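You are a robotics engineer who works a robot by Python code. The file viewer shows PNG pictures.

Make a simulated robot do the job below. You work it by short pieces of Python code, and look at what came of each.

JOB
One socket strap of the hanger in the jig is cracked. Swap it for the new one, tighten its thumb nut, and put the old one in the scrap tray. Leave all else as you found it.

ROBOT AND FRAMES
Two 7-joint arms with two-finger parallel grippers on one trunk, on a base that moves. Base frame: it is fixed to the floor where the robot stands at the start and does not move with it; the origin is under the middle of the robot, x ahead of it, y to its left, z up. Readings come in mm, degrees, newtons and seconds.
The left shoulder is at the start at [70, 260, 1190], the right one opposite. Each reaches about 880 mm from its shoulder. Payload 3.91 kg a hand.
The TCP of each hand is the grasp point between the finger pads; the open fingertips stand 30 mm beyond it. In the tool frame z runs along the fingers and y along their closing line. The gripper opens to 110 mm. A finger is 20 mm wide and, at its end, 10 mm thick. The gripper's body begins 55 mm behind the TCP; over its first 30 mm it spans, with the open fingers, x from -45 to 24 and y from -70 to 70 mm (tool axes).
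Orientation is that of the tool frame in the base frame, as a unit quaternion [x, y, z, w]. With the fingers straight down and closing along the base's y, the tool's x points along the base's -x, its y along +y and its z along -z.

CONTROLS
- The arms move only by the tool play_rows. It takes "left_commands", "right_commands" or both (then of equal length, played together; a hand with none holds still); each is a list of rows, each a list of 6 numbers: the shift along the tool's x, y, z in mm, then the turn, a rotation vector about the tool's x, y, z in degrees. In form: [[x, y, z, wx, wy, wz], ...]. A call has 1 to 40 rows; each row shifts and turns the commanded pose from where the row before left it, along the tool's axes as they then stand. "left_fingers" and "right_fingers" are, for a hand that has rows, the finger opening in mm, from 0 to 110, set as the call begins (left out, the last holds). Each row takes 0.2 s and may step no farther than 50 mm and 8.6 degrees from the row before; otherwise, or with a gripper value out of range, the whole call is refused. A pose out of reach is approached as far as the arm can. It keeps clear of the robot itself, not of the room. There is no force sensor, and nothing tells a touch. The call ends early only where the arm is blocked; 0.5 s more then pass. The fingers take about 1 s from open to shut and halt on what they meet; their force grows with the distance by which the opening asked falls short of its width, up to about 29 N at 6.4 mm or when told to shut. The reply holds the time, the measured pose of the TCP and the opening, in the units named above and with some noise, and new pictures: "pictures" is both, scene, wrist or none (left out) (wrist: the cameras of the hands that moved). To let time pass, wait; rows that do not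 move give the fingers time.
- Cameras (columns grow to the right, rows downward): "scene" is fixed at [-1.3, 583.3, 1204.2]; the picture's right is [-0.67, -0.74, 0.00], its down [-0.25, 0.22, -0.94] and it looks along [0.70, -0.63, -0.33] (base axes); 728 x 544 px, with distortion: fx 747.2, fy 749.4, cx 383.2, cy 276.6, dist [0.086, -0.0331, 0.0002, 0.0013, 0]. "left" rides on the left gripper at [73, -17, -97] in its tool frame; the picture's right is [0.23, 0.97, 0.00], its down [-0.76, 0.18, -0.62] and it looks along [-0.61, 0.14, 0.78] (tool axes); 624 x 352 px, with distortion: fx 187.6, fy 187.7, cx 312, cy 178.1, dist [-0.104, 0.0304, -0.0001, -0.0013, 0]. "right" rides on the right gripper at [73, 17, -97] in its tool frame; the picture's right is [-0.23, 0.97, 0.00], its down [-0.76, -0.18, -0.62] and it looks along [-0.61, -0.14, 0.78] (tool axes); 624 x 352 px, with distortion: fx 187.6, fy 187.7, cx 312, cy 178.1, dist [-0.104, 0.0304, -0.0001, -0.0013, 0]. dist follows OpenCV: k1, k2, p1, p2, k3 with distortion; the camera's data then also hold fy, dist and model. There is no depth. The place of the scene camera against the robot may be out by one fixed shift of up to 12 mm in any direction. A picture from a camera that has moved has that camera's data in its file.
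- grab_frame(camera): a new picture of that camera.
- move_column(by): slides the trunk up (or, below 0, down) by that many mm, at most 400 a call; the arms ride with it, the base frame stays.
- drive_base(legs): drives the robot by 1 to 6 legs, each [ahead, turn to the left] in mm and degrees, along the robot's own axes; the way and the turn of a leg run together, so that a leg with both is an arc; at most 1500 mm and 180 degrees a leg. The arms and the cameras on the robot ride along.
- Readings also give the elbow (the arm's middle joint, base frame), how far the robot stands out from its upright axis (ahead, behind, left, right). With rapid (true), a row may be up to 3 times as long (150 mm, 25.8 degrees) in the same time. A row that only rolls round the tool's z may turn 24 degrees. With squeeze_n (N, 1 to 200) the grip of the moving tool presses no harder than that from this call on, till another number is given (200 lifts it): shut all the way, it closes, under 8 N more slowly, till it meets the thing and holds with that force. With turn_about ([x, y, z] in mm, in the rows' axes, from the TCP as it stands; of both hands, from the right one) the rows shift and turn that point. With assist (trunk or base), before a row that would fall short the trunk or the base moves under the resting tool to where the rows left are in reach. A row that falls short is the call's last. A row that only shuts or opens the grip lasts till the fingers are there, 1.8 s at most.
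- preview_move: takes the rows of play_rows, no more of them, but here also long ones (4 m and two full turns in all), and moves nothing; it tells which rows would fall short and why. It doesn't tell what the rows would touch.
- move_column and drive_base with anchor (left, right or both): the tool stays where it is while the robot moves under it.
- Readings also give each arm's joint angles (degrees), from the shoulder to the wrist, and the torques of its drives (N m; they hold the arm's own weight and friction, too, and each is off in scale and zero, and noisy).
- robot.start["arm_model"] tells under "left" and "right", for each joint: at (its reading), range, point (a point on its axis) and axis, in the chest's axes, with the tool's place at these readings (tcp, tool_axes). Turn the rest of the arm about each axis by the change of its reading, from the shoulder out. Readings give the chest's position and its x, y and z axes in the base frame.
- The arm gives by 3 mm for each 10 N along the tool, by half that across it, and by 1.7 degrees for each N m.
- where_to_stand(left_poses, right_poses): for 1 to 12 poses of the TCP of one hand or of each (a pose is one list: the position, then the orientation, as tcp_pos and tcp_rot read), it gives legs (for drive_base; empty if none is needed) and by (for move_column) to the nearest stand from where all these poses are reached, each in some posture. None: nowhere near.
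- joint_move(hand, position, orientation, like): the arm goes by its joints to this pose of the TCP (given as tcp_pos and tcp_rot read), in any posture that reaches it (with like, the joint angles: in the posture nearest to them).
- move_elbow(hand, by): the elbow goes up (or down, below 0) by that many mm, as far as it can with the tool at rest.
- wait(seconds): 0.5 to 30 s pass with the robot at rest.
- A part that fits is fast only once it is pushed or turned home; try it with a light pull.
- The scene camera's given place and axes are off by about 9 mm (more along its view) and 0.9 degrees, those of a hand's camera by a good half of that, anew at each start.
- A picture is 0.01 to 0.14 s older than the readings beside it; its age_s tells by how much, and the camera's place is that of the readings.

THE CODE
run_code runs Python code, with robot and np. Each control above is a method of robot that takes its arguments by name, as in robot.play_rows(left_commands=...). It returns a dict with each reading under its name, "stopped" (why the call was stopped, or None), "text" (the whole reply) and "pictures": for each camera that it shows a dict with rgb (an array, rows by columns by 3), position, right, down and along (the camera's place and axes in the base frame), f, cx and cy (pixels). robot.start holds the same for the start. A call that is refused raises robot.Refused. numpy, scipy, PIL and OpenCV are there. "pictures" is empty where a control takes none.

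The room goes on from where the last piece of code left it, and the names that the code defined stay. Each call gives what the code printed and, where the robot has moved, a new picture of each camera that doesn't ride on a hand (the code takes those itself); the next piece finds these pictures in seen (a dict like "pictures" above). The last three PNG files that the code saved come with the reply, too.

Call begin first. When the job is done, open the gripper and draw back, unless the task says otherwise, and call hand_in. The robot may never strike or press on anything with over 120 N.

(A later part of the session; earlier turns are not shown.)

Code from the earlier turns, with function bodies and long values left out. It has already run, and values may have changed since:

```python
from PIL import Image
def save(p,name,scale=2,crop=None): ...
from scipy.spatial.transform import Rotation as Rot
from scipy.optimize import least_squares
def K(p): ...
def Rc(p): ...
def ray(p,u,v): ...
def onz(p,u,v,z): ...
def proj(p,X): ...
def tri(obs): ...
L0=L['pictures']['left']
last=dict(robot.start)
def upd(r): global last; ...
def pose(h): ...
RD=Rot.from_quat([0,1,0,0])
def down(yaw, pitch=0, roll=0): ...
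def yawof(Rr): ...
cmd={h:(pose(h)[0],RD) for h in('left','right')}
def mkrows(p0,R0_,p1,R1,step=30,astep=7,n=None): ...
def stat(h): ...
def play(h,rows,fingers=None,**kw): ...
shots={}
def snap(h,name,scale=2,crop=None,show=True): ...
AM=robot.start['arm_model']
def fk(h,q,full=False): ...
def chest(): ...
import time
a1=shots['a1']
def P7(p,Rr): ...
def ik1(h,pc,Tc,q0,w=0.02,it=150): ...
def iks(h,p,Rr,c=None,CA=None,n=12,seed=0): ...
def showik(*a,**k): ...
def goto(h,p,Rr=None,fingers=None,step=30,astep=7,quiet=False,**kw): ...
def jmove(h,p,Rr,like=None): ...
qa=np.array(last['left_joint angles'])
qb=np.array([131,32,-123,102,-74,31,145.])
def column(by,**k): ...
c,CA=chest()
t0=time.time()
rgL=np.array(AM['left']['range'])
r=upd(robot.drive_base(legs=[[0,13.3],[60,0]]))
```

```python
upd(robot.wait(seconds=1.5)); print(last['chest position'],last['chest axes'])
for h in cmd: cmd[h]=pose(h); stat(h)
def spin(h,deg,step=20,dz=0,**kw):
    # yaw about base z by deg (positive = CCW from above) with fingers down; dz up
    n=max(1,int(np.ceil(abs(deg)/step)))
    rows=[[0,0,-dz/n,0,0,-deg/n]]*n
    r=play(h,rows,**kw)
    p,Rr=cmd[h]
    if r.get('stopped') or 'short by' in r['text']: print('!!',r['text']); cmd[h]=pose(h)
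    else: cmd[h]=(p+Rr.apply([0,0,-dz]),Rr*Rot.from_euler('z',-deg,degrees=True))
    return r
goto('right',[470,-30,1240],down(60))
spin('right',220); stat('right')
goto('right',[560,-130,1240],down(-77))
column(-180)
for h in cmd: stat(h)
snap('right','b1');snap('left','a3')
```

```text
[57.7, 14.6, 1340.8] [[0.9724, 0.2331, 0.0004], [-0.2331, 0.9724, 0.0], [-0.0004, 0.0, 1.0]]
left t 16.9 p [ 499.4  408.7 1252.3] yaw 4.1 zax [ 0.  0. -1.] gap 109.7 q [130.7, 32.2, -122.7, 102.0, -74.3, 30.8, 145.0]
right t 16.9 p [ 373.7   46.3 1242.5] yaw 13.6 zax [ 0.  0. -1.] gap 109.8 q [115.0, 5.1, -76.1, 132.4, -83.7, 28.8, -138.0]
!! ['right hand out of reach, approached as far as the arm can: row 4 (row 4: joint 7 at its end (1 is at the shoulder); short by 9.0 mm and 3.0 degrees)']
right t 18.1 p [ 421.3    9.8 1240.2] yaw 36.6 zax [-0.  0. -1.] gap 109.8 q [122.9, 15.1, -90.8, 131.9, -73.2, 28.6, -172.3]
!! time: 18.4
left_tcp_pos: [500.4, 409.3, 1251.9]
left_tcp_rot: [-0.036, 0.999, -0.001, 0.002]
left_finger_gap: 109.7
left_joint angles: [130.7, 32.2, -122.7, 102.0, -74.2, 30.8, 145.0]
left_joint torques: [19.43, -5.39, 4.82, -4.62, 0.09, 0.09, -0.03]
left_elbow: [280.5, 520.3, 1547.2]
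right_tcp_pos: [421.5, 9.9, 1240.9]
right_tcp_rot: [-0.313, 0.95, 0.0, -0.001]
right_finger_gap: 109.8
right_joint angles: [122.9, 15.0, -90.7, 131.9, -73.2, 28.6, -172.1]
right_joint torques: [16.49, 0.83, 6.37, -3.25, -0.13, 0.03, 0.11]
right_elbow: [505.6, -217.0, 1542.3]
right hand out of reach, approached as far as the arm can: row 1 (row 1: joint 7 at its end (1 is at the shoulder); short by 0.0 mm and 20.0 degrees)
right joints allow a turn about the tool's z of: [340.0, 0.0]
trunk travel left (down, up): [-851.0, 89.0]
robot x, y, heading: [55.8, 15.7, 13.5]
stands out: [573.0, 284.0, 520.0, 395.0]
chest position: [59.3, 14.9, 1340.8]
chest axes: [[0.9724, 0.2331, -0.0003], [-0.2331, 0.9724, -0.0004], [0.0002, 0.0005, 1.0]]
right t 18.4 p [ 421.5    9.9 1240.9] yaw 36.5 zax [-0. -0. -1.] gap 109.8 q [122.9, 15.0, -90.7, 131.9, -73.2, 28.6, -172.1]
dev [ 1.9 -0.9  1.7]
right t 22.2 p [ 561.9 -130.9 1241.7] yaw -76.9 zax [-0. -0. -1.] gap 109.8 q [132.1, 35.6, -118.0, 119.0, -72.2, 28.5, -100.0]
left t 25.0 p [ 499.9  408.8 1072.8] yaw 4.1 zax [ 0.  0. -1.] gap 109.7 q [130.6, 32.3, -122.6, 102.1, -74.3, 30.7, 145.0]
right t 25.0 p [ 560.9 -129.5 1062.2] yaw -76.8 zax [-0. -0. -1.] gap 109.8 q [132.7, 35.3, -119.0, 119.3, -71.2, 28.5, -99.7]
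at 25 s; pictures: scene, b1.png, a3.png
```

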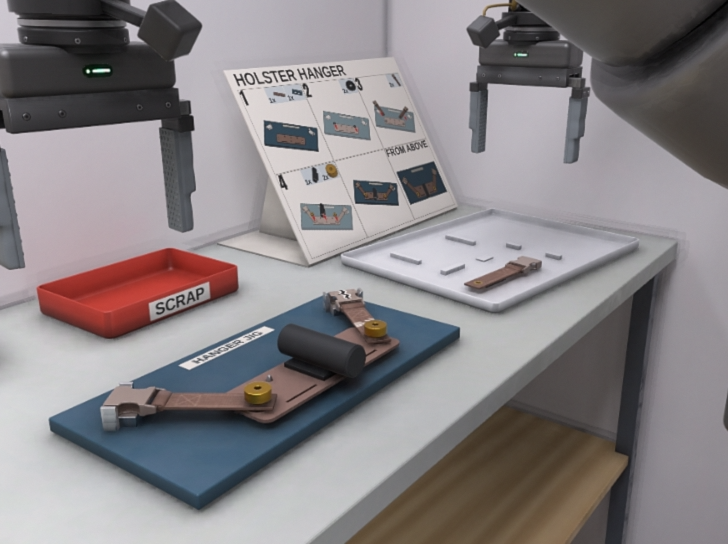

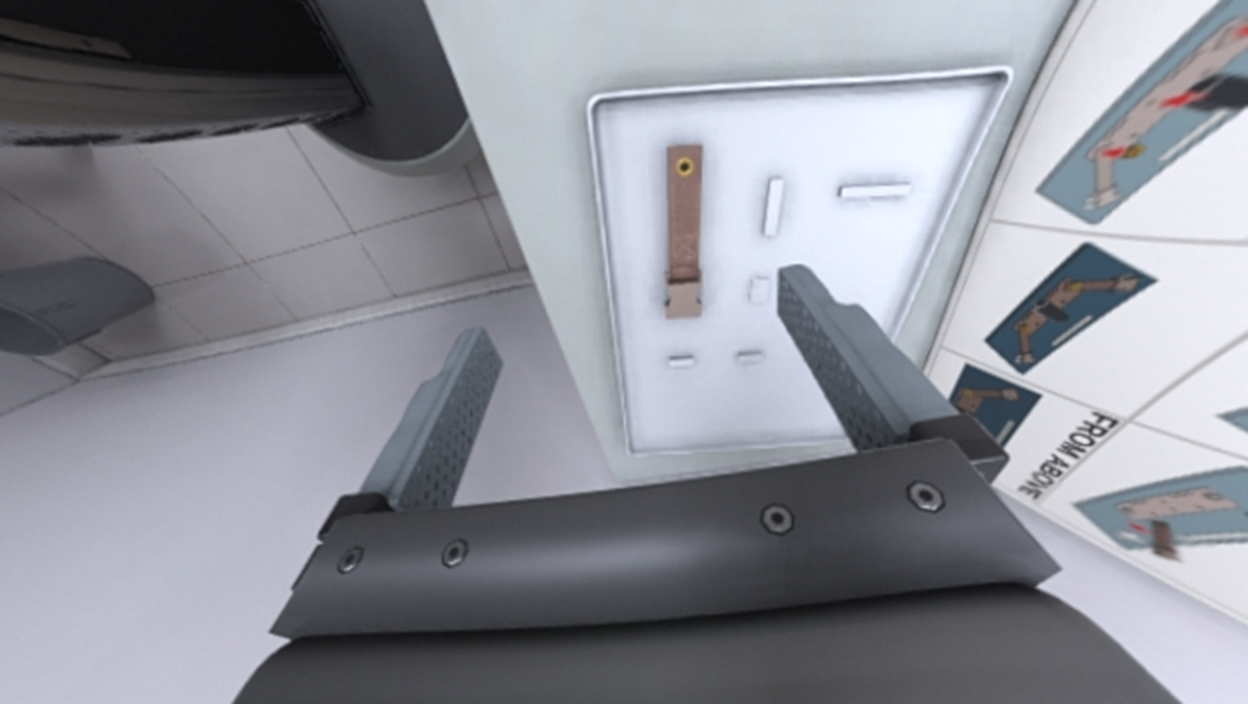

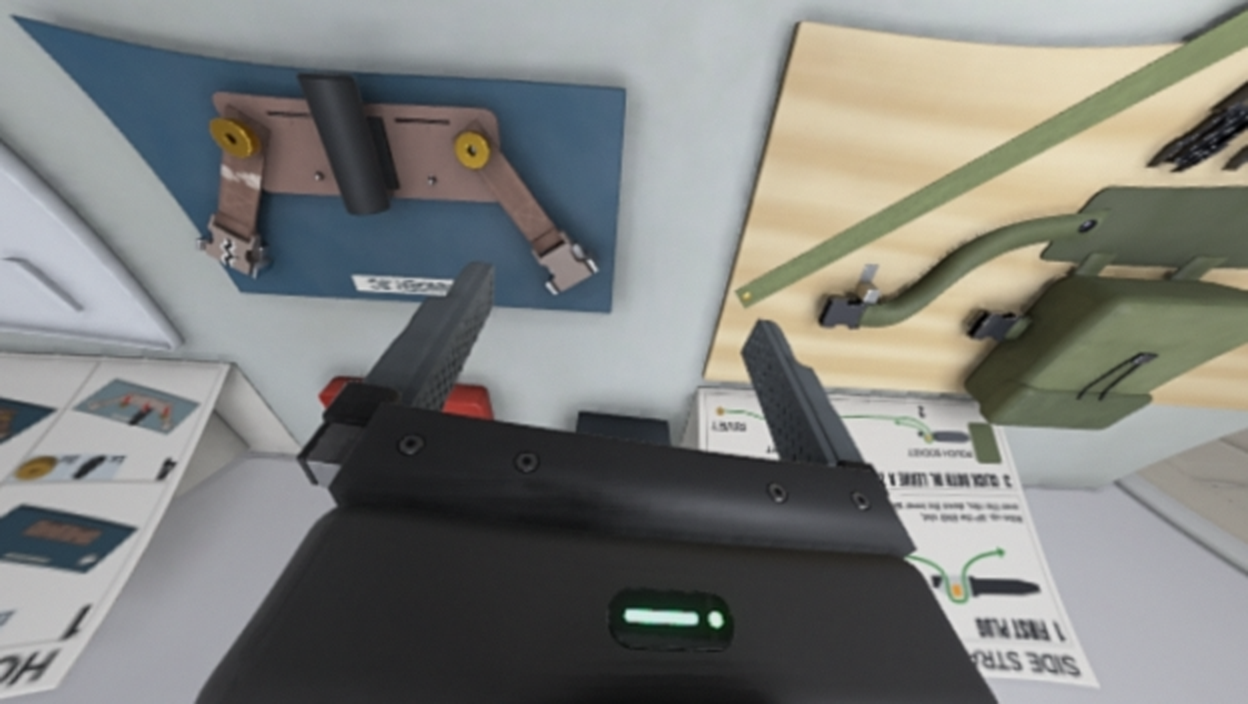

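```python
a2=shots['a2'];a3=shots['a3']
print('nutL',tri([(L0,262,76),(a1,352.5,115.5),(a2,309,94.5),(a3,236,75)]))
print('nutR',tri([(L0,157,80),(a1,237.5,116),(a2,207.5,96.5),(a3,115.5,69)]))
print('jigNL',tri([(L0,329.5,43.5),(a1,419.5,84),(a2,370.5,65.5),(a3,312.5,44)]))
print('jigNR',tri([(L0,88.5,46.5),(a1,172.5,84.5),(a2,150.5,69),(a3,7,8.5)]))
print('cyl near top',tri([(L0,199,49),(a1,293.5,88),(a2,253,70.5),(a3,162,38)]))
for h,p,y in(('left',[532,129,915],0),('right',[580,110,900],-23),('right',[615,-160,880],-77)):
    print(h,p);showik(h,p,down(y))
goto('left',[520,230,1030],down(0))
snap('left','a4')
```

```text
nutL (array([503.38, 298.67, 881.62]), array([1.06, 0.4 , 0.74, 0.64]))
nutR (array([541.94, 131.23, 882.37]), array([0.78, 0.31, 0.26, 0.33]))
jigNL (array([438.91, 390.66, 851.9 ]), array([0.93, 0.47, 0.25, 0.84]))
jigNR (array([523.83,  22.02, 855.43]), array([1.47, 0.82, 0.51, 0.67]))
cyl near top (array([483.79, 207.23, 889.3 ]), array([0.33, 0.69, 1.02, 0.54]))
left [532, 129, 915]
    [ 108.   -2. -113.   95.  -65.   16.  173.] margin 19 elbow [ 429.  328. 1264.]
right [580, 110, 900]
    [ 105.    0. -114.   87.  -67.   16. -147.] margin 17 elbow [ 541. -113. 1245.]
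right [615, -160, 880]
    [ 104.   40. -116.  108.  -71.    5. -113.] margin 13 elbow [ 533. -368. 1222.]
    [ -64.  147.   42.  110.  -52.   10. -109.] margin 0 elbow [ 529. -336. 1283.]
left t 27.3 p [ 520.7  230.7 1030.2] yaw -0.1 zax [ 0.  0. -1.] gap 109.7 q [122.5, 12.9, -112.7, 102.8, -68.6, 27.4, 165.2]
at 27 s; pictures: scene, a4.png
```

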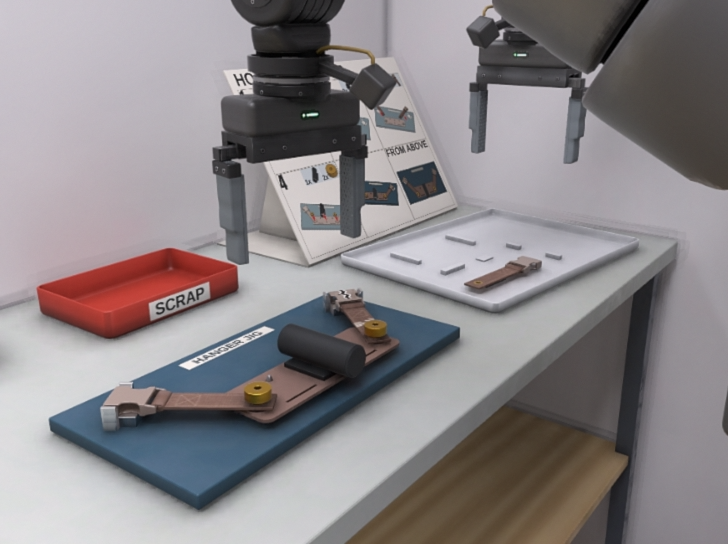

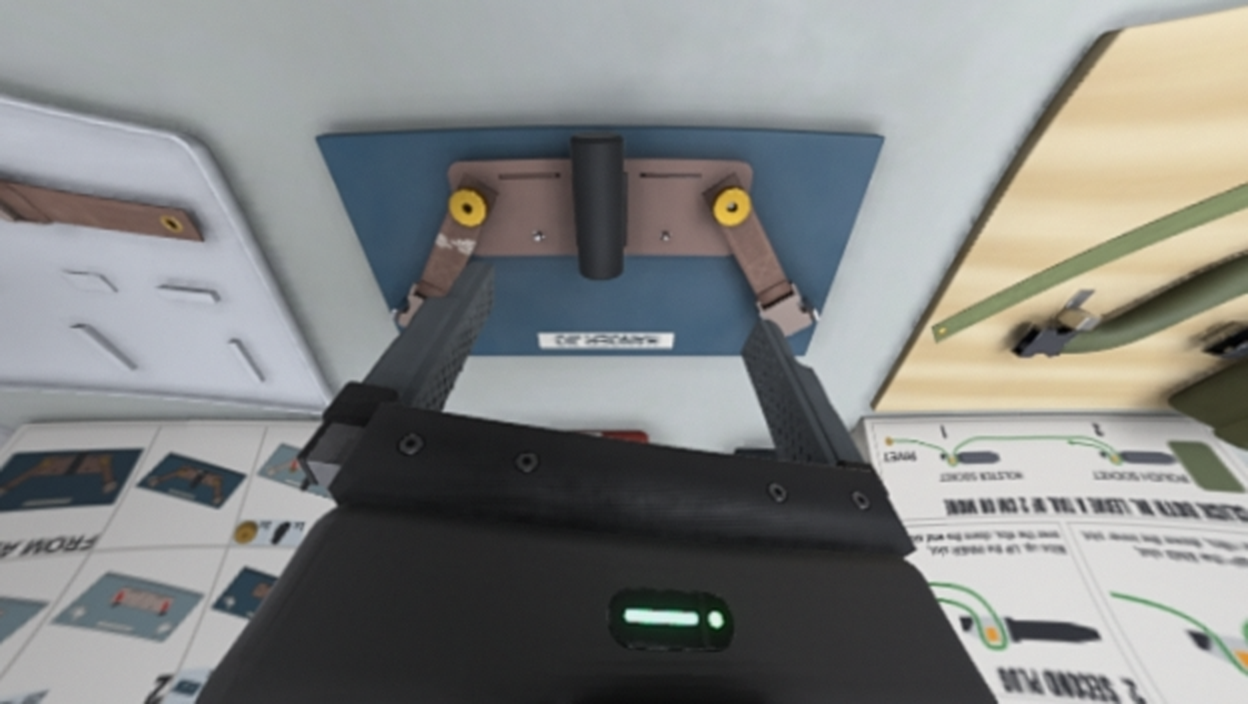

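```python
goto('right',[590,-200,1040],down(-77))
goto('left',[570,130,1000],down(-15)); snap('left','a5',show=False)
goto('left',[580,120,950],down(-20)); snap('left','a6')
goto('left',[560,100,950],down(-70)); snap('left','a7')
goto('left',[530,110,950],down(-130)); snap('left','a8')
```

```text
dev [ 1.6 -2.5  2.4]
right t 28.3 p [ 591.6 -202.5 1042.4] yaw -76.8 zax [-0.01  0.   -1.  ] gap 109.8 q [132.5, 43.7, -124.3, 115.0, -74.8, 25.6, -114.1]
dev [ 1.9 -1.2 -1.2]
left t 30.1 p [571.9 128.8 998.8] yaw -14.9 zax [ 0. -0. -1.] gap 109.7 q [117.6, -4.3, -114.7, 84.1, -65.7, 30.0, 150.6]
left t 31.0 p [581.4 120.2 948.8] yaw -19.6 zax [-0. -0. -1.] gap 109.7 q [113.1, -7.5, -118.9, 80.8, -61.5, 27.7, 146.2]
left t 33.2 p [561.3  98.4 949.8] yaw -70.2 zax [-0. -0. -1.] gap 109.7 q [117.7, -10.4, -124.1, 86.6, -52.0, 29.5, 105.0]
dev [ 2.4 -0.4  0.6]
left t 35.3 p [532.4 109.6 950.6] yaw -130.2 zax [ 0.  0. -1.] gap 109.7 q [121.4, -8.5, -125.6, 96.1, -46.9, 26.9, 51.4]
at 35 s; pictures: scene, a6.png, a7.png, a8.png
```

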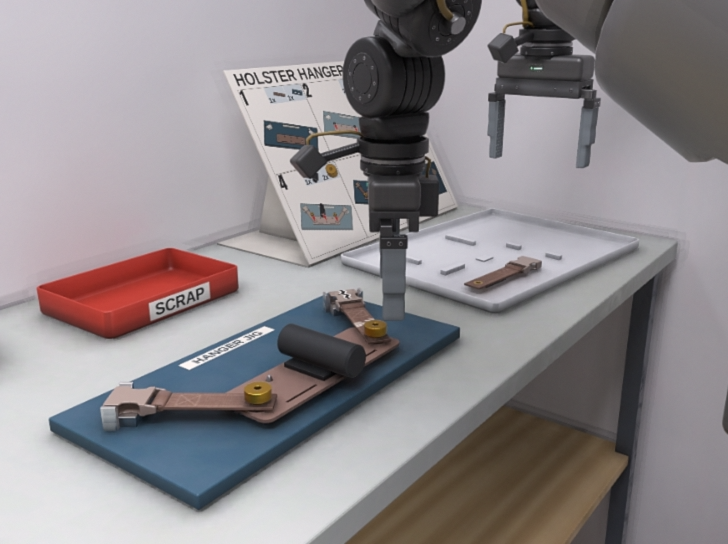

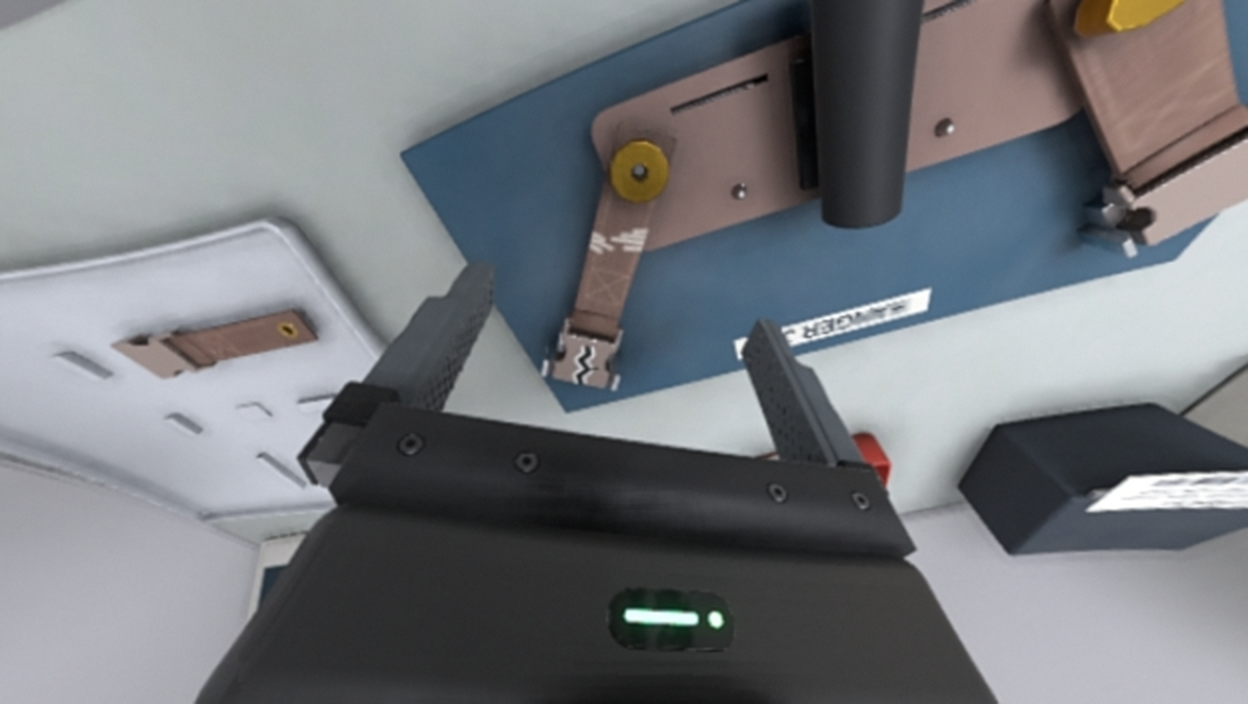

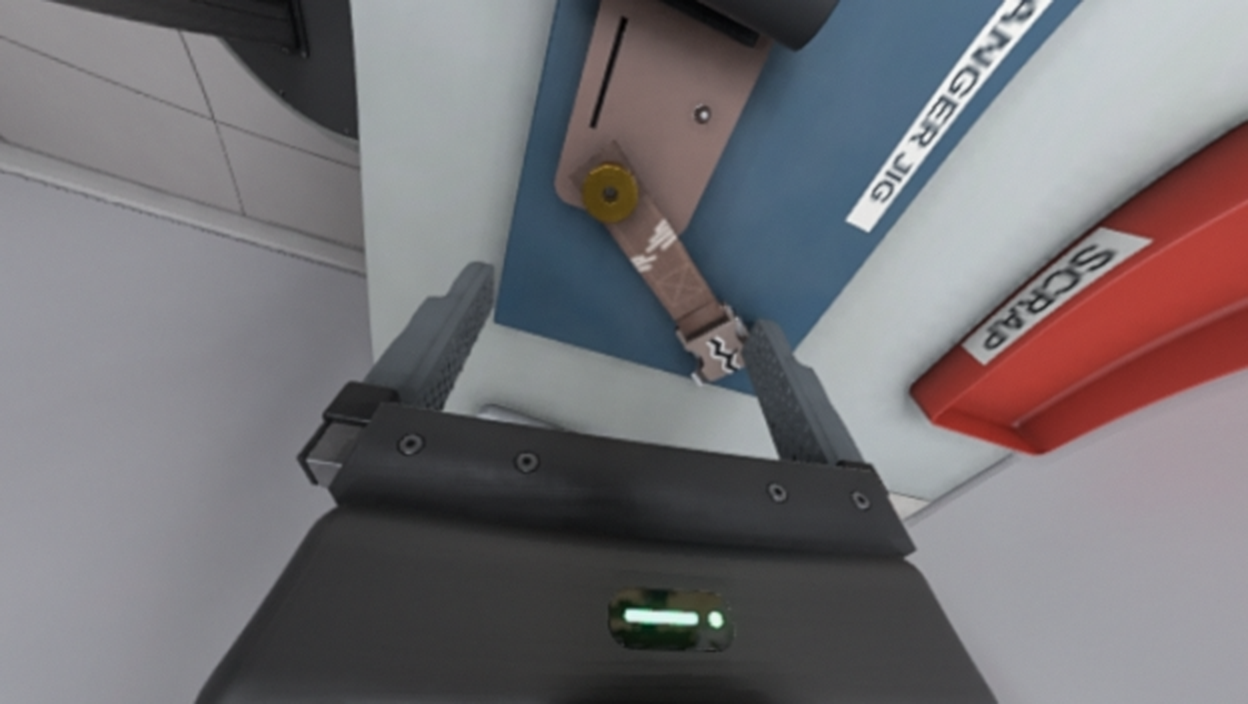

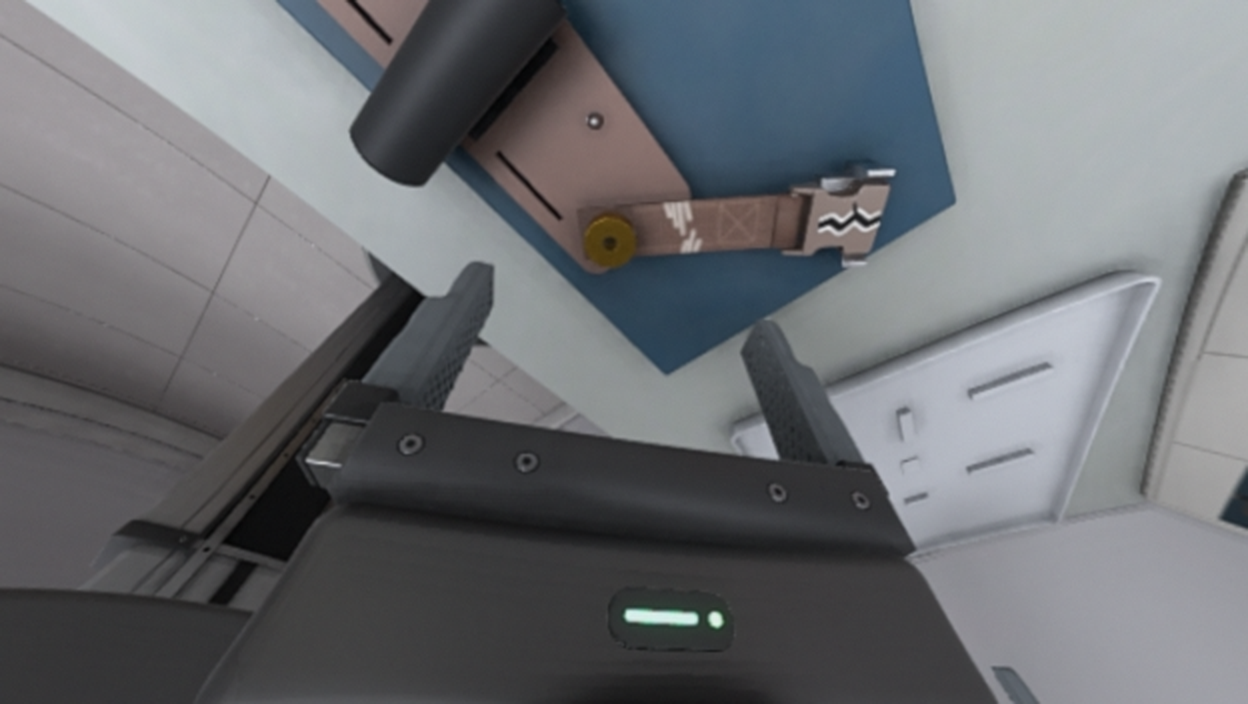

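```python
def settle(h,n=1,s=0.5):
    ps=[]
    for i in range(n):
        upd(robot.wait(seconds=s)); ps.append(np.r_[pose(h)[0],np.degrees((cmd[h][1].inv()*pose(h)[1]).as_rotvec())])
    return np.array(ps)
print(cmd['left'][0]); print(settle('left',8))
snap('left','a8b',show=False)
for nm,p,y in(('a9',[520,130,950],-190),('a10',[530,150,950],-250),('a11',[560,150,950],-310)):
    goto('left',p,down(y)); print(settle('left',3)[:,:3]-p); snap('left',nm)
```

```text
[530. 110. 950.]
[[532.5  109.6  950.6    0.06   0.15  -0.05]
 [532.5  109.6  950.6    0.06   0.15  -0.05]
 [532.5  109.6  950.5    0.06   0.15  -0.05]
 [532.5  109.6  950.5    0.06   0.15  -0.05]
 [532.5  109.6  950.6    0.06   0.15  -0.05]
 [532.5  109.6  950.5    0.06   0.15  -0.05]
 [532.5  109.6  950.5    0.06   0.15  -0.05]
 [532.5  109.6  950.5    0.06   0.15  -0.05]]
left t 41.6 p [520.6 130.2 951.5] yaw 169.7 zax [ 0.    0.01 -1.  ] gap 109.7 q [122.6, -6.0, -127.2, 100.6, -44.9, 25.1, -8.0]
[[0.6 0.1 1.5]
 [0.6 0.  1.4]
 [0.6 0.  1.5]]
left t 46.1 p [530.2 149.8 948.3] yaw 110.0 zax [ 0. -0. -1.] gap 109.7 q [121.9, -3.5, -128.1, 99.9, -45.8, 25.1, -71.1]
[[ 0.3 -0.2 -1.6]
 [ 0.3 -0.3 -1.6]
 [ 0.3 -0.3 -1.7]]
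dev [ 1.5 -2.5 -0.3]
left t 49.8 p [561.5 147.5 949.7] yaw 49.9 zax [-0.  0. -1.] gap 109.7 q [120.5, -5.6, -129.7, 91.9, -46.3, 29.2, -135.6]
[[ 2.2 -0.6  0.4]
 [ 2.2 -0.6  0.4]
 [ 2.2 -0.6  0.5]]
at 51 s; pictures: scene, a9.png, a10.png, a11.png
```

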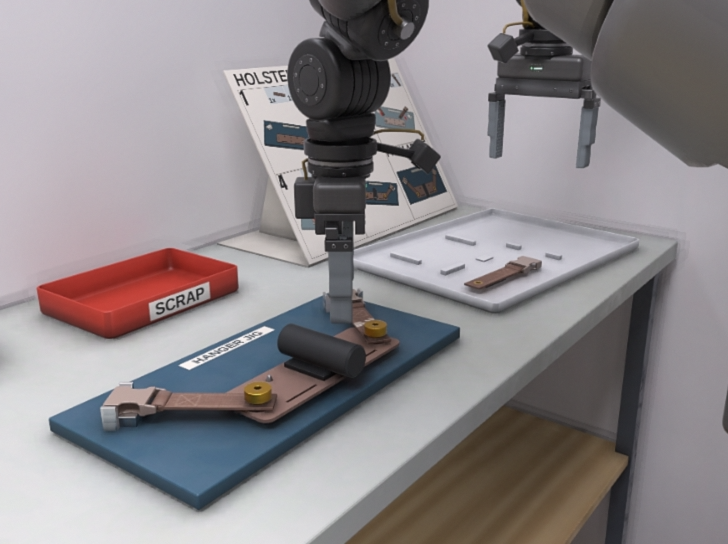

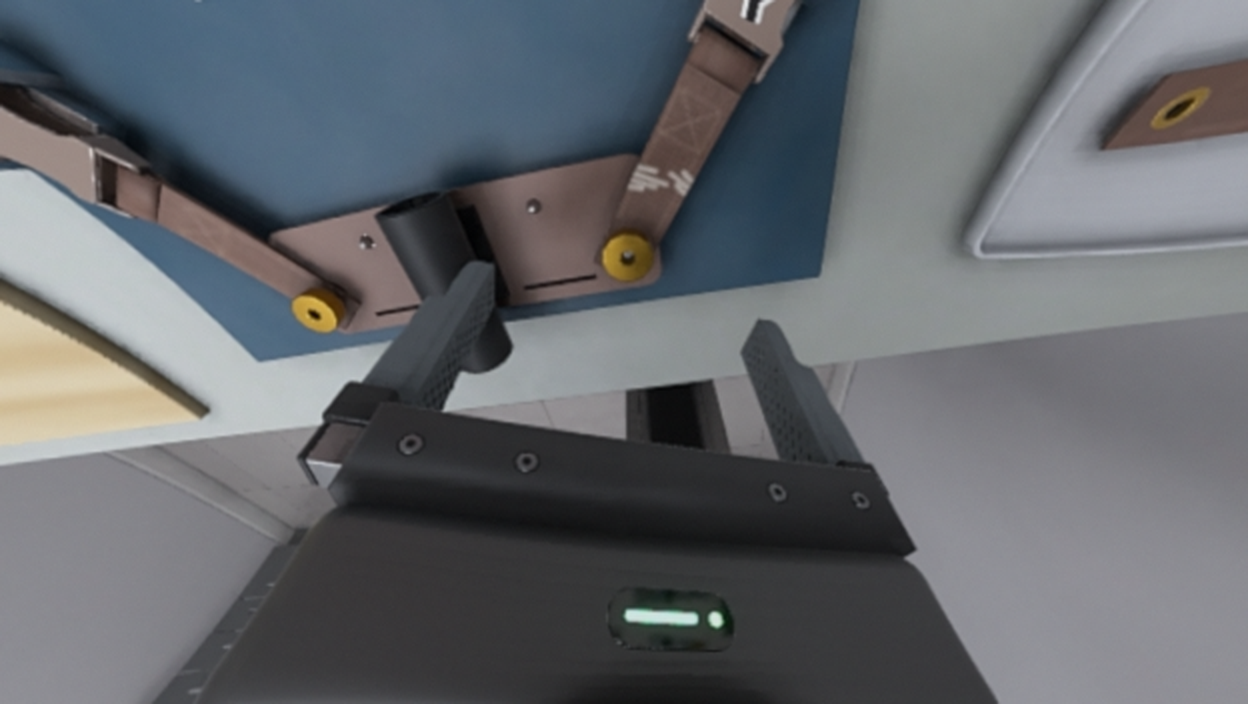

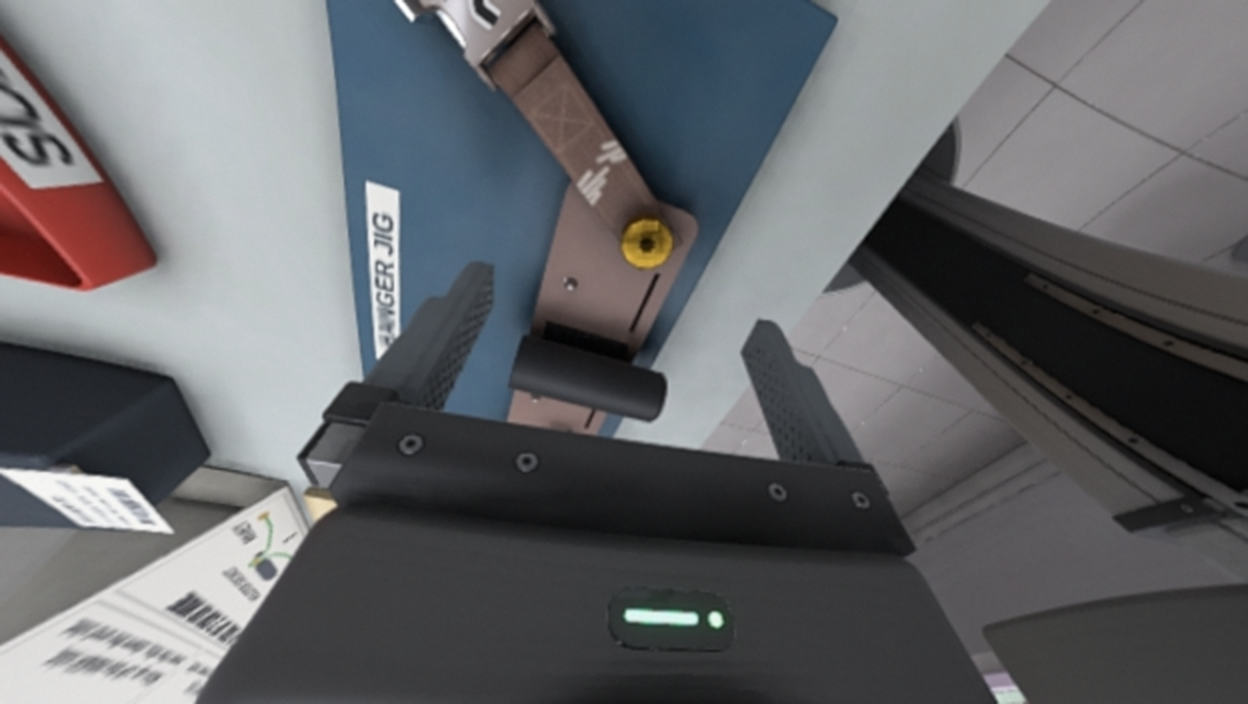

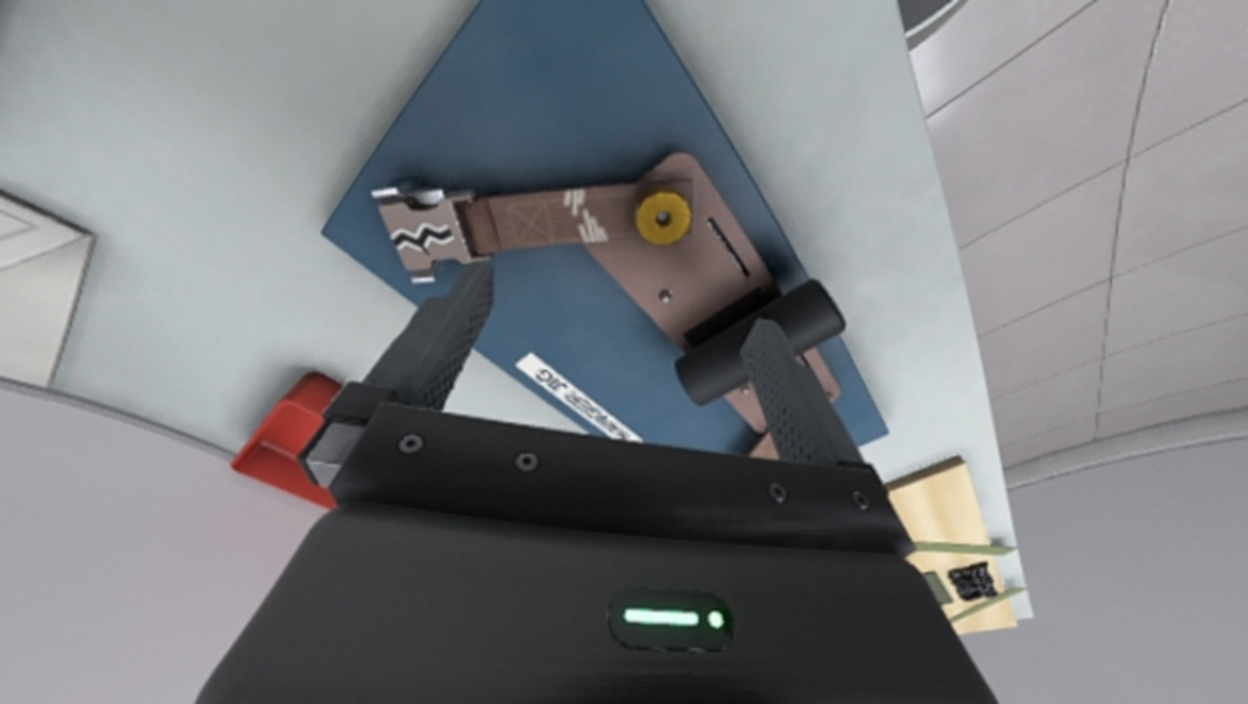

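```python
goto('left',[545,135,965],down(50,-25)); settle('left'); snap('left','a12')
goto('left',[575,175,965],down(50,20)); settle('left'); snap('left','a13',show=False)
goto('left',[560,150,970],down(110,0,20)); settle('left'); snap('left','a14')
goto('left',[520,150,970],down(110,0,-20)); settle('left'); snap('left','a15')
goto('left',[530,135,975],down(140))
```

```text
dev [0.3 1.5 2. ]
left t 52.6 p [545.3 136.5 967. ] yaw 49.9 zax [ 0.28  0.32 -0.91] gap 109.7 q [122.5, -15.4, -121.7, 99.3, -67.4, 11.3, -124.9]
left t 55.0 p [575.8 174.2 965.7] yaw 49.9 zax [-0.22 -0.26 -0.94] gap 109.7 q [111.7, 4.0, -121.5, 78.2, -55.0, 45.4, -153.6]
left t 58.0 p [560.4 150.6 972.1] yaw 110.1 zax [ 0.33  0.11 -0.94] gap 109.7 q [115.7, -1.4, -111.9, 103.4, -69.3, 0.9, -70.0]
left t 60.1 p [520.6 150.  971.6] yaw 109.9 zax [-0.33 -0.12 -0.94] gap 109.7 q [111.0, 0.6, -113.4, 83.4, -69.6, 43.7, -91.1]
dev [ 1.7 -0.7  2. ]
left t 62.3 p [531.7 134.3 977. ] yaw 140.1 zax [ 0. -0. -1.] gap 109.7 q [114.0, 0.2, -109.0, 95.5, -68.7, 22.1, -47.9]
at 62 s; pictures: scene, a12.png, a14.png, a15.png
```

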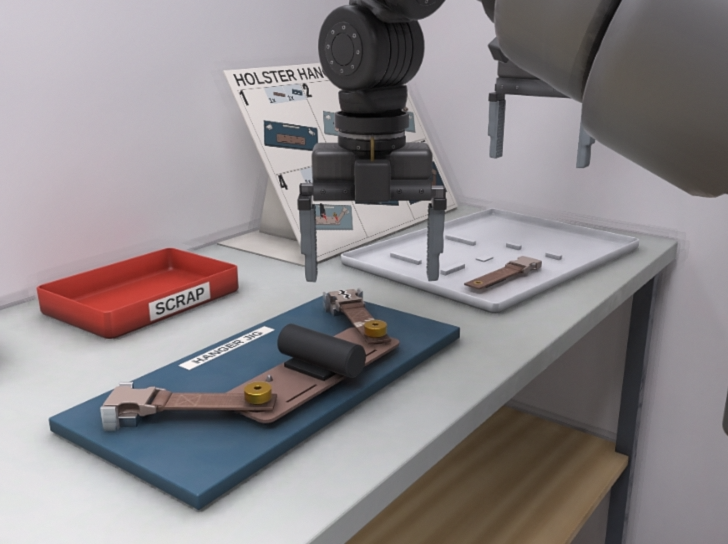

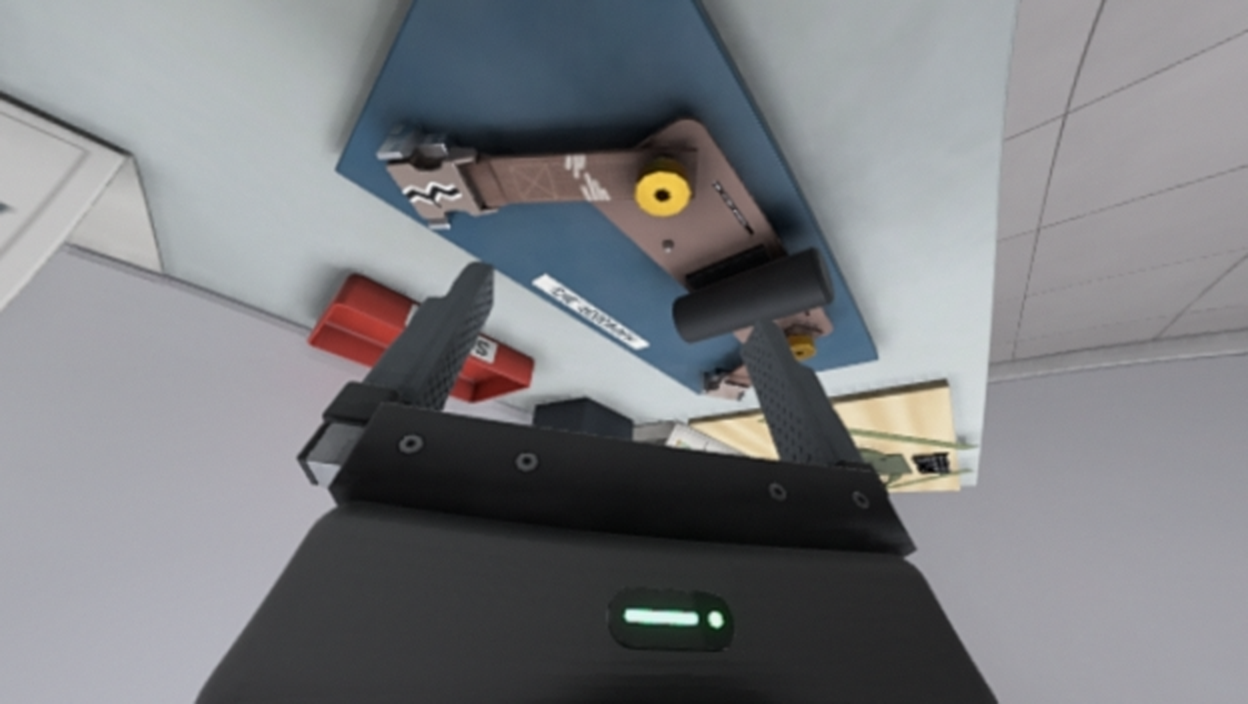

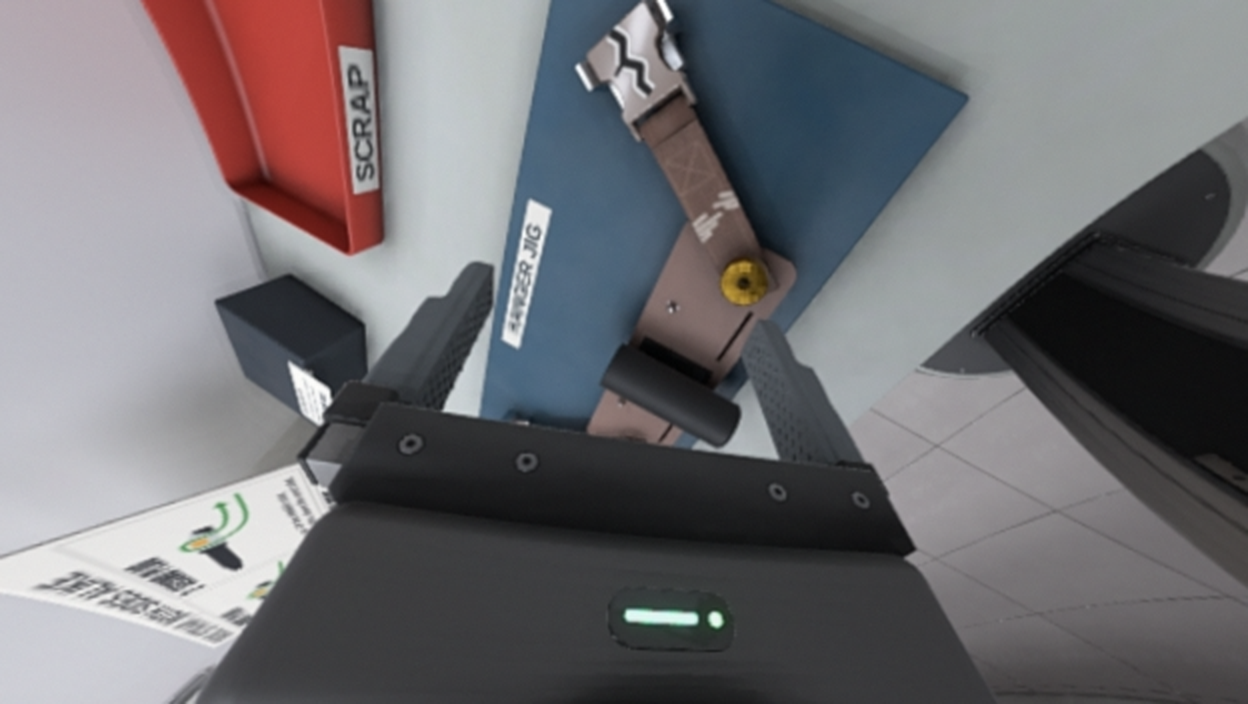

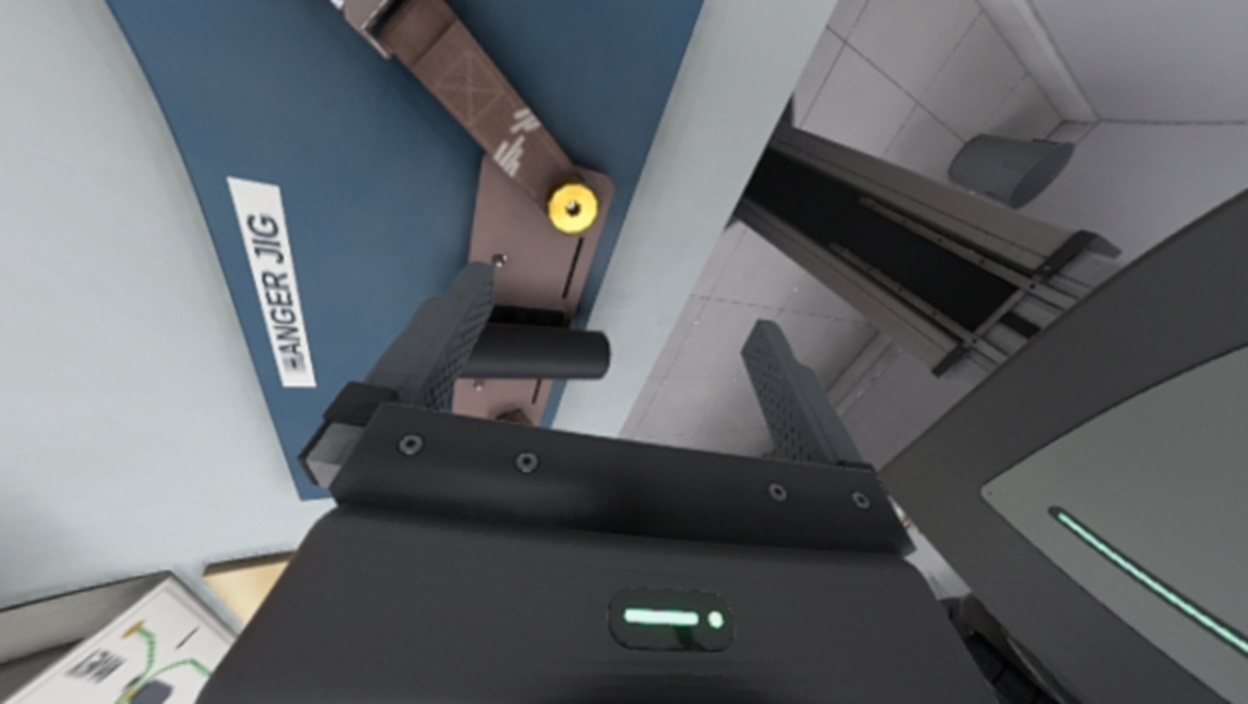

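```python
OBS={
'nutR':{'a4':(467,208),'a6':(639,171),'a7':(610,194),'a8b':(609,243),'a9':(628,258),'a10':(647,245),'a11':(663,218),'a12':(662,195),'a14':(745,284),'a15':(573,208),'a3':(231,138)},
'jigNR':{'a4':(317,137),'a6':(400,154),'a7':(494,322),'a8b':(667,375),'a9':(820,276),'a10':(838,19),'a14':(968,98),'a3':(13,16)},
'jigFR':{'a6':(566,412),'a8b':(956,203),'a11':(321,232),'a12':(335,170)},
'labNR':{'a7':(846,221),'a10':(400,190),'a11':(530,352),'a12':(546,275),'a14':(552,209),'a15':(279,186),'a6':(735,341),'a4':(538,333)},
'labFR':{'a7':(869,233),'a10':(366,181),'a11':(516,366),'a12':(531,285),'a14':(529,199),'a15':(227,177),'a6':(738,360),'a4':(540,348)},
'labNL':{'a4':(674,333),'a6':(931,289),'a12':(650,345),'a14':(519,349),'a15':(316,387)},
'labFL':{'a4':(672,348),'a6':(928,311),'a12':(637,350),'a14':(502,340),'a15':(283,387)},
'slotR':{'a4':(499,176),'a6':(671,110),'a7':(594,127),'a8b':(561,218),'a9':(596,277),'a10':(658,275),'a11':(710,218),'a12':(714,182),'a14':(751,313),'a15':(582,238)},
'jigNL':{'a4':(884,136),'a9':(259,361),'a11':(888,433),'a12':(878,359),'a3':(625,89)},
'nutL':{'a4':(732,207),'a9':(315,315),'a12':(800,353),'a3':(472,150)}}
def px(U): return (U[0]/2-0.25,U[1]/2-0.25)
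CAL={'left':np.zeros(6),'right':np.zeros(6),'scene':np.zeros(6)}
def cal(p,d=None):
    if d is None: d=CAL[p['cam']]
    q=dict(p); M=Rc(p); q['position']=np.array(p['position'])+M@d[:3]; M2=M@Rot.from_rotvec(np.radians(d[3:])).as_matrix()
    q['right'],q['down'],q['along']=M2.T; return q
def bundle(OBS,conv=px,fixed={},verbose=True):
    cams=sorted({shots[s]['cam'] for o in OBS.values() for s in o}); names=[n for n in OBS if n not in fixed]
    X0=[tri([(cal(shots[s]),*conv(U)) for s,U in OBS[n].items()])[0] for n in names]
    def unpack(x):
        D={cm:x[6*i:6*i+6] for i,cm in enumerate(cams)}; Xs=dict(zip(names,x[6*len(cams):].reshape(-1,3))); Xs.update(fixed); return D,Xs
    def f(x):
        D,Xs=unpack(x); cs={s:cal(shots[s],D[shots[s]['cam']]) for s in {s for o in OBS.values() for s in o}}
        r=[proj(cs[s],Xs[n])[0]-conv(U) for n in OBS for s,U in OBS[n].items()]
        return np.r_[np.ravel(r),np.concatenate([D[cm]/[12,12,12,1.2,1.2,1.2]*0.5 for cm in cams])]
    s=least_squares(f,np.r_[np.concatenate([CAL[cm] for cm in cams]),np.ravel(X0)],loss='soft_l1',f_scale=0.7)
    D,Xs=unpack(s.x); r=s.fun[:-6*len(cams)].reshape(-1,2); cov=np.linalg.inv(s.jac.T@s.jac)*np.mean(r**2); sd=np.sqrt(np.diag(cov))
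    if verbose:
        print('rms px',np.sqrt(np.mean(r**2)))
        for i,cm in enumerate(cams): print(cm,D[cm],'+-',sd[6*i:6*i+6])
        k=0; per={}
        for j,n in enumerate(OBS):
            m=len(OBS[n]); print(n,Xs[n],'err',np.linalg.norm(r[k:k+m],axis=1).round(1))
            for s_,rr in zip(OBS[n],r[k:k+m]): per.setdefault(s_,[]).append(rr)
            k+=m
        print({s_:np.mean(v,0).round(1).tolist() for s_,v in per.items()})
    return D,Xs
D,Xs=bundle(OBS)
```

```text
rms px 0.5982622033722254
left [ -0.52  -3.43 -11.25  -0.62  -0.28   0.28] +- [0.37 0.6  0.6  0.14 0.09 0.08]
nutR [533.08 129.82 892.97] err [1.4 1.1 1.6 1.4 0.5 0.6 0.7 0.2 0.3 1.4 0.9]
jigNR [515.84  19.72 863.34] err [0.9 0.3 1.  0.5 0.2 0.8 0.4 1.1]
jigFR [698.46  59.62 863.23] err [0.8 0.3 0.2 0.1]
labNR [644.91 179.22 865.07] err [0.8 0.5 0.6 0.8 0.7 0.4 1.5 0.5]
labFR [660.18 182.46 866.66] err [0.8 0.7 1.4 0.3 0.6 0.6 1.1 0.5]
labNL [619.18 296.86 864.97] err [0.7 1.  0.7 0.5 0.1]
labFL [635.12 300.92 864.96] err [1.2 1.1 0.6 0.4 0.2]
slotR [514.65 145.2  876.65] err [1.  1.4 1.6 0.6 0.7 0.7 1.1 0.7 0.9 0.6]
jigNL [434.33 388.28 861.55] err [0.9 1.2 0.4 0.5 0.7]
nutL [496.4  295.67 892.24] err [1.6 0.7 0.4 0.8]
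{'a4': [0.9, -0.3], 'a6': [-0.9, 0.4], 'a7': [-0.1, -1.0], 'a8b': [0.2, -0.6], 'a9': [0.5, -0.3], 'a10': [-0.3, -0.5], 'a11': [-0.5, 0.4], 'a12': [-0.0, 0.2], 'a14': [0.4, 0.3], 'a15': [0.2, 0.4], 'a3': [-0.7, 0.4]}
at 62 s; pictures: none, as the robot has not moved
```

```python
CAL['left']=D['left']
from PIL import ImageDraw
def overlay(p,sets,name,scale=4,crop=None):
    im=Image.fromarray(p['rgb'])
    if crop is None: crop=(0,0,im.width,im.height)
    im=im.crop(crop); im=im.resize((int(im.width*scale),int(im.height*scale)),Image.BICUBIC); d=ImageDraw.Draw(im)
    for uv,col in sets:
        for u,v in uv:
            x=(u-crop[0]+0.5)*scale;y=(v-crop[1]+0.5)*scale; d.ellipse([x-2,y-2,x+2,y+2],fill=col)
    im.save(name)
p=shots['a12'];tp,tR=p['tcp']
pts=np.array([[x,y,z] for x in(-10,10) for y in(-65,-55,55,65) for z in (30,)]+[[x,y,z] for x in(-10,10) for y in(-55,55) for z in (20,10,0,-10,-20)])
W=tR.apply(pts)+tp
overlay(p,[(proj(p,W),'red'),(proj(cal(p),W),'lime')],'o.png',5,(180,115,440,240))
print(tR.inv().apply(cal(p)['position']-tp),tR.inv().apply(p['position']-tp))
```

```text
[  83.51  -19.65 -102.46] [ 74.19 -16.98 -95.78]
at 62 s; pictures: o.png
```

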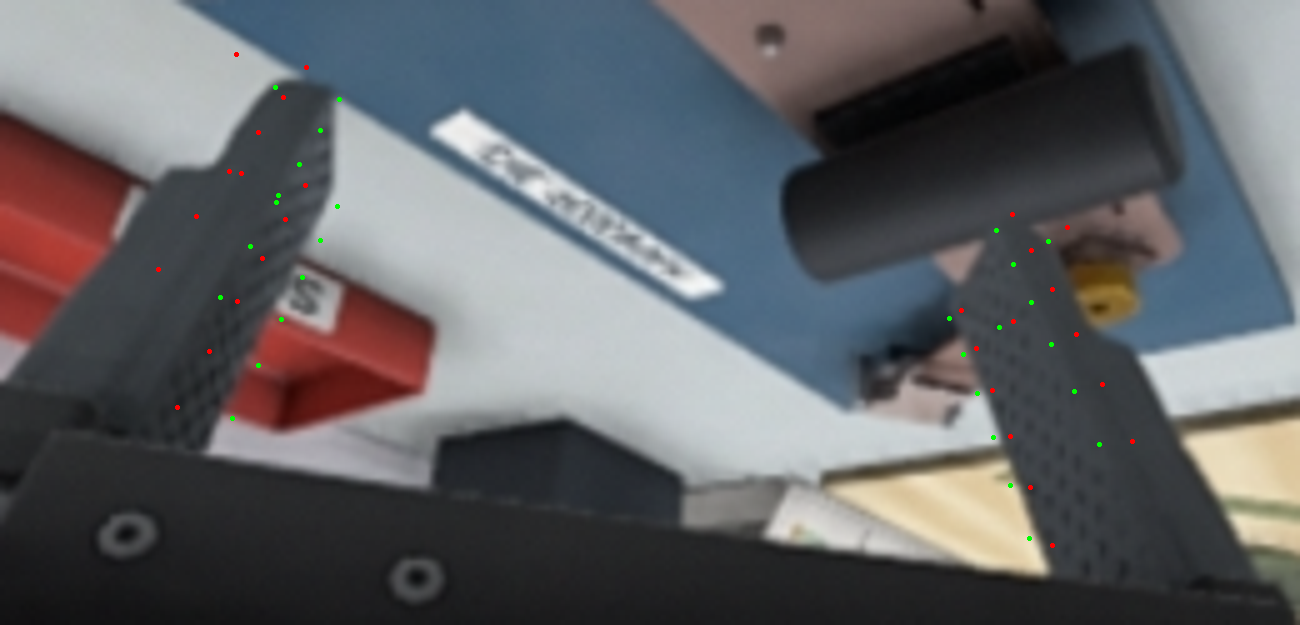

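```python
for n,p in shots.items():
    tp,tR=p['tcp']; M=tR.as_matrix().T@Rc(p)
    nom=np.array([[0.23,0.97,0],[-0.76,0.18,-0.62],[-0.61,0.14,0.78]]).T if p['cam']=='left' else np.array([[-0.23,0.97,0],[-0.76,-0.18,-0.62],[-0.61,-0.14,0.78]]).T
    print(n,tR.inv().apply(p['position']-tp),np.degrees((Rot.from_matrix(M)*Rot.from_matrix(nom).inv()).as_rotvec()),p['age_s'])
```

```text
a1 [ 73.6  -15.61 -95.93] [0.04 0.05 0.12] 0.026
a2 [ 72.37 -16.33 -96.54] [-0.13 -0.    0.01] 0.035
b1 [ 72.84  17.21 -97.02] [ 0.02  0.11 -0.08] 0.015
a3 [ 71.86 -16.06 -95.79] [-0.14  0.01  0.16] 0.028
a4 [ 70.57 -17.15 -97.18] [-0.04  0.1   0.11] 0.013
a5 [ 73.08 -17.25 -97.52] [-0.02  0.1   0.21] 0.027
a6 [ 72.38 -16.89 -97.34] [-0.15  0.13  0.21] 0.026
a7 [ 72.81 -16.29 -97.18] [-0.09  0.13  0.01] 0.04
a8 [ 70.96 -17.72 -96.48] [-0.   -0.07  0.06] 0.022
a8b [ 70.88 -17.63 -96.59] [-0.03 -0.02  0.13] 0.031
a9 [ 73.06 -17.15 -94.36] [-0.18  0.07  0.13] 0.028
a10 [ 72.29 -17.16 -97.8 ] [-0.08 -0.04  0.22] 0.024
a11 [ 73.2  -15.28 -95.09] [-0.12  0.24  0.12] 0.037
a12 [ 74.19 -16.98 -95.78] [0.05 0.13 0.25] 0.015
a13 [ 71.19 -16.81 -96.24] [-0.09  0.02  0.  ] 0.013
a14 [ 73.45 -16.64 -95.63] [0.03 0.04 0.15] 0.044
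a15 [ 73.56 -17.44 -97.16] [0.06 0.13 0.19] 0.042
at 62 s; pictures: none, as the robot has not moved
```

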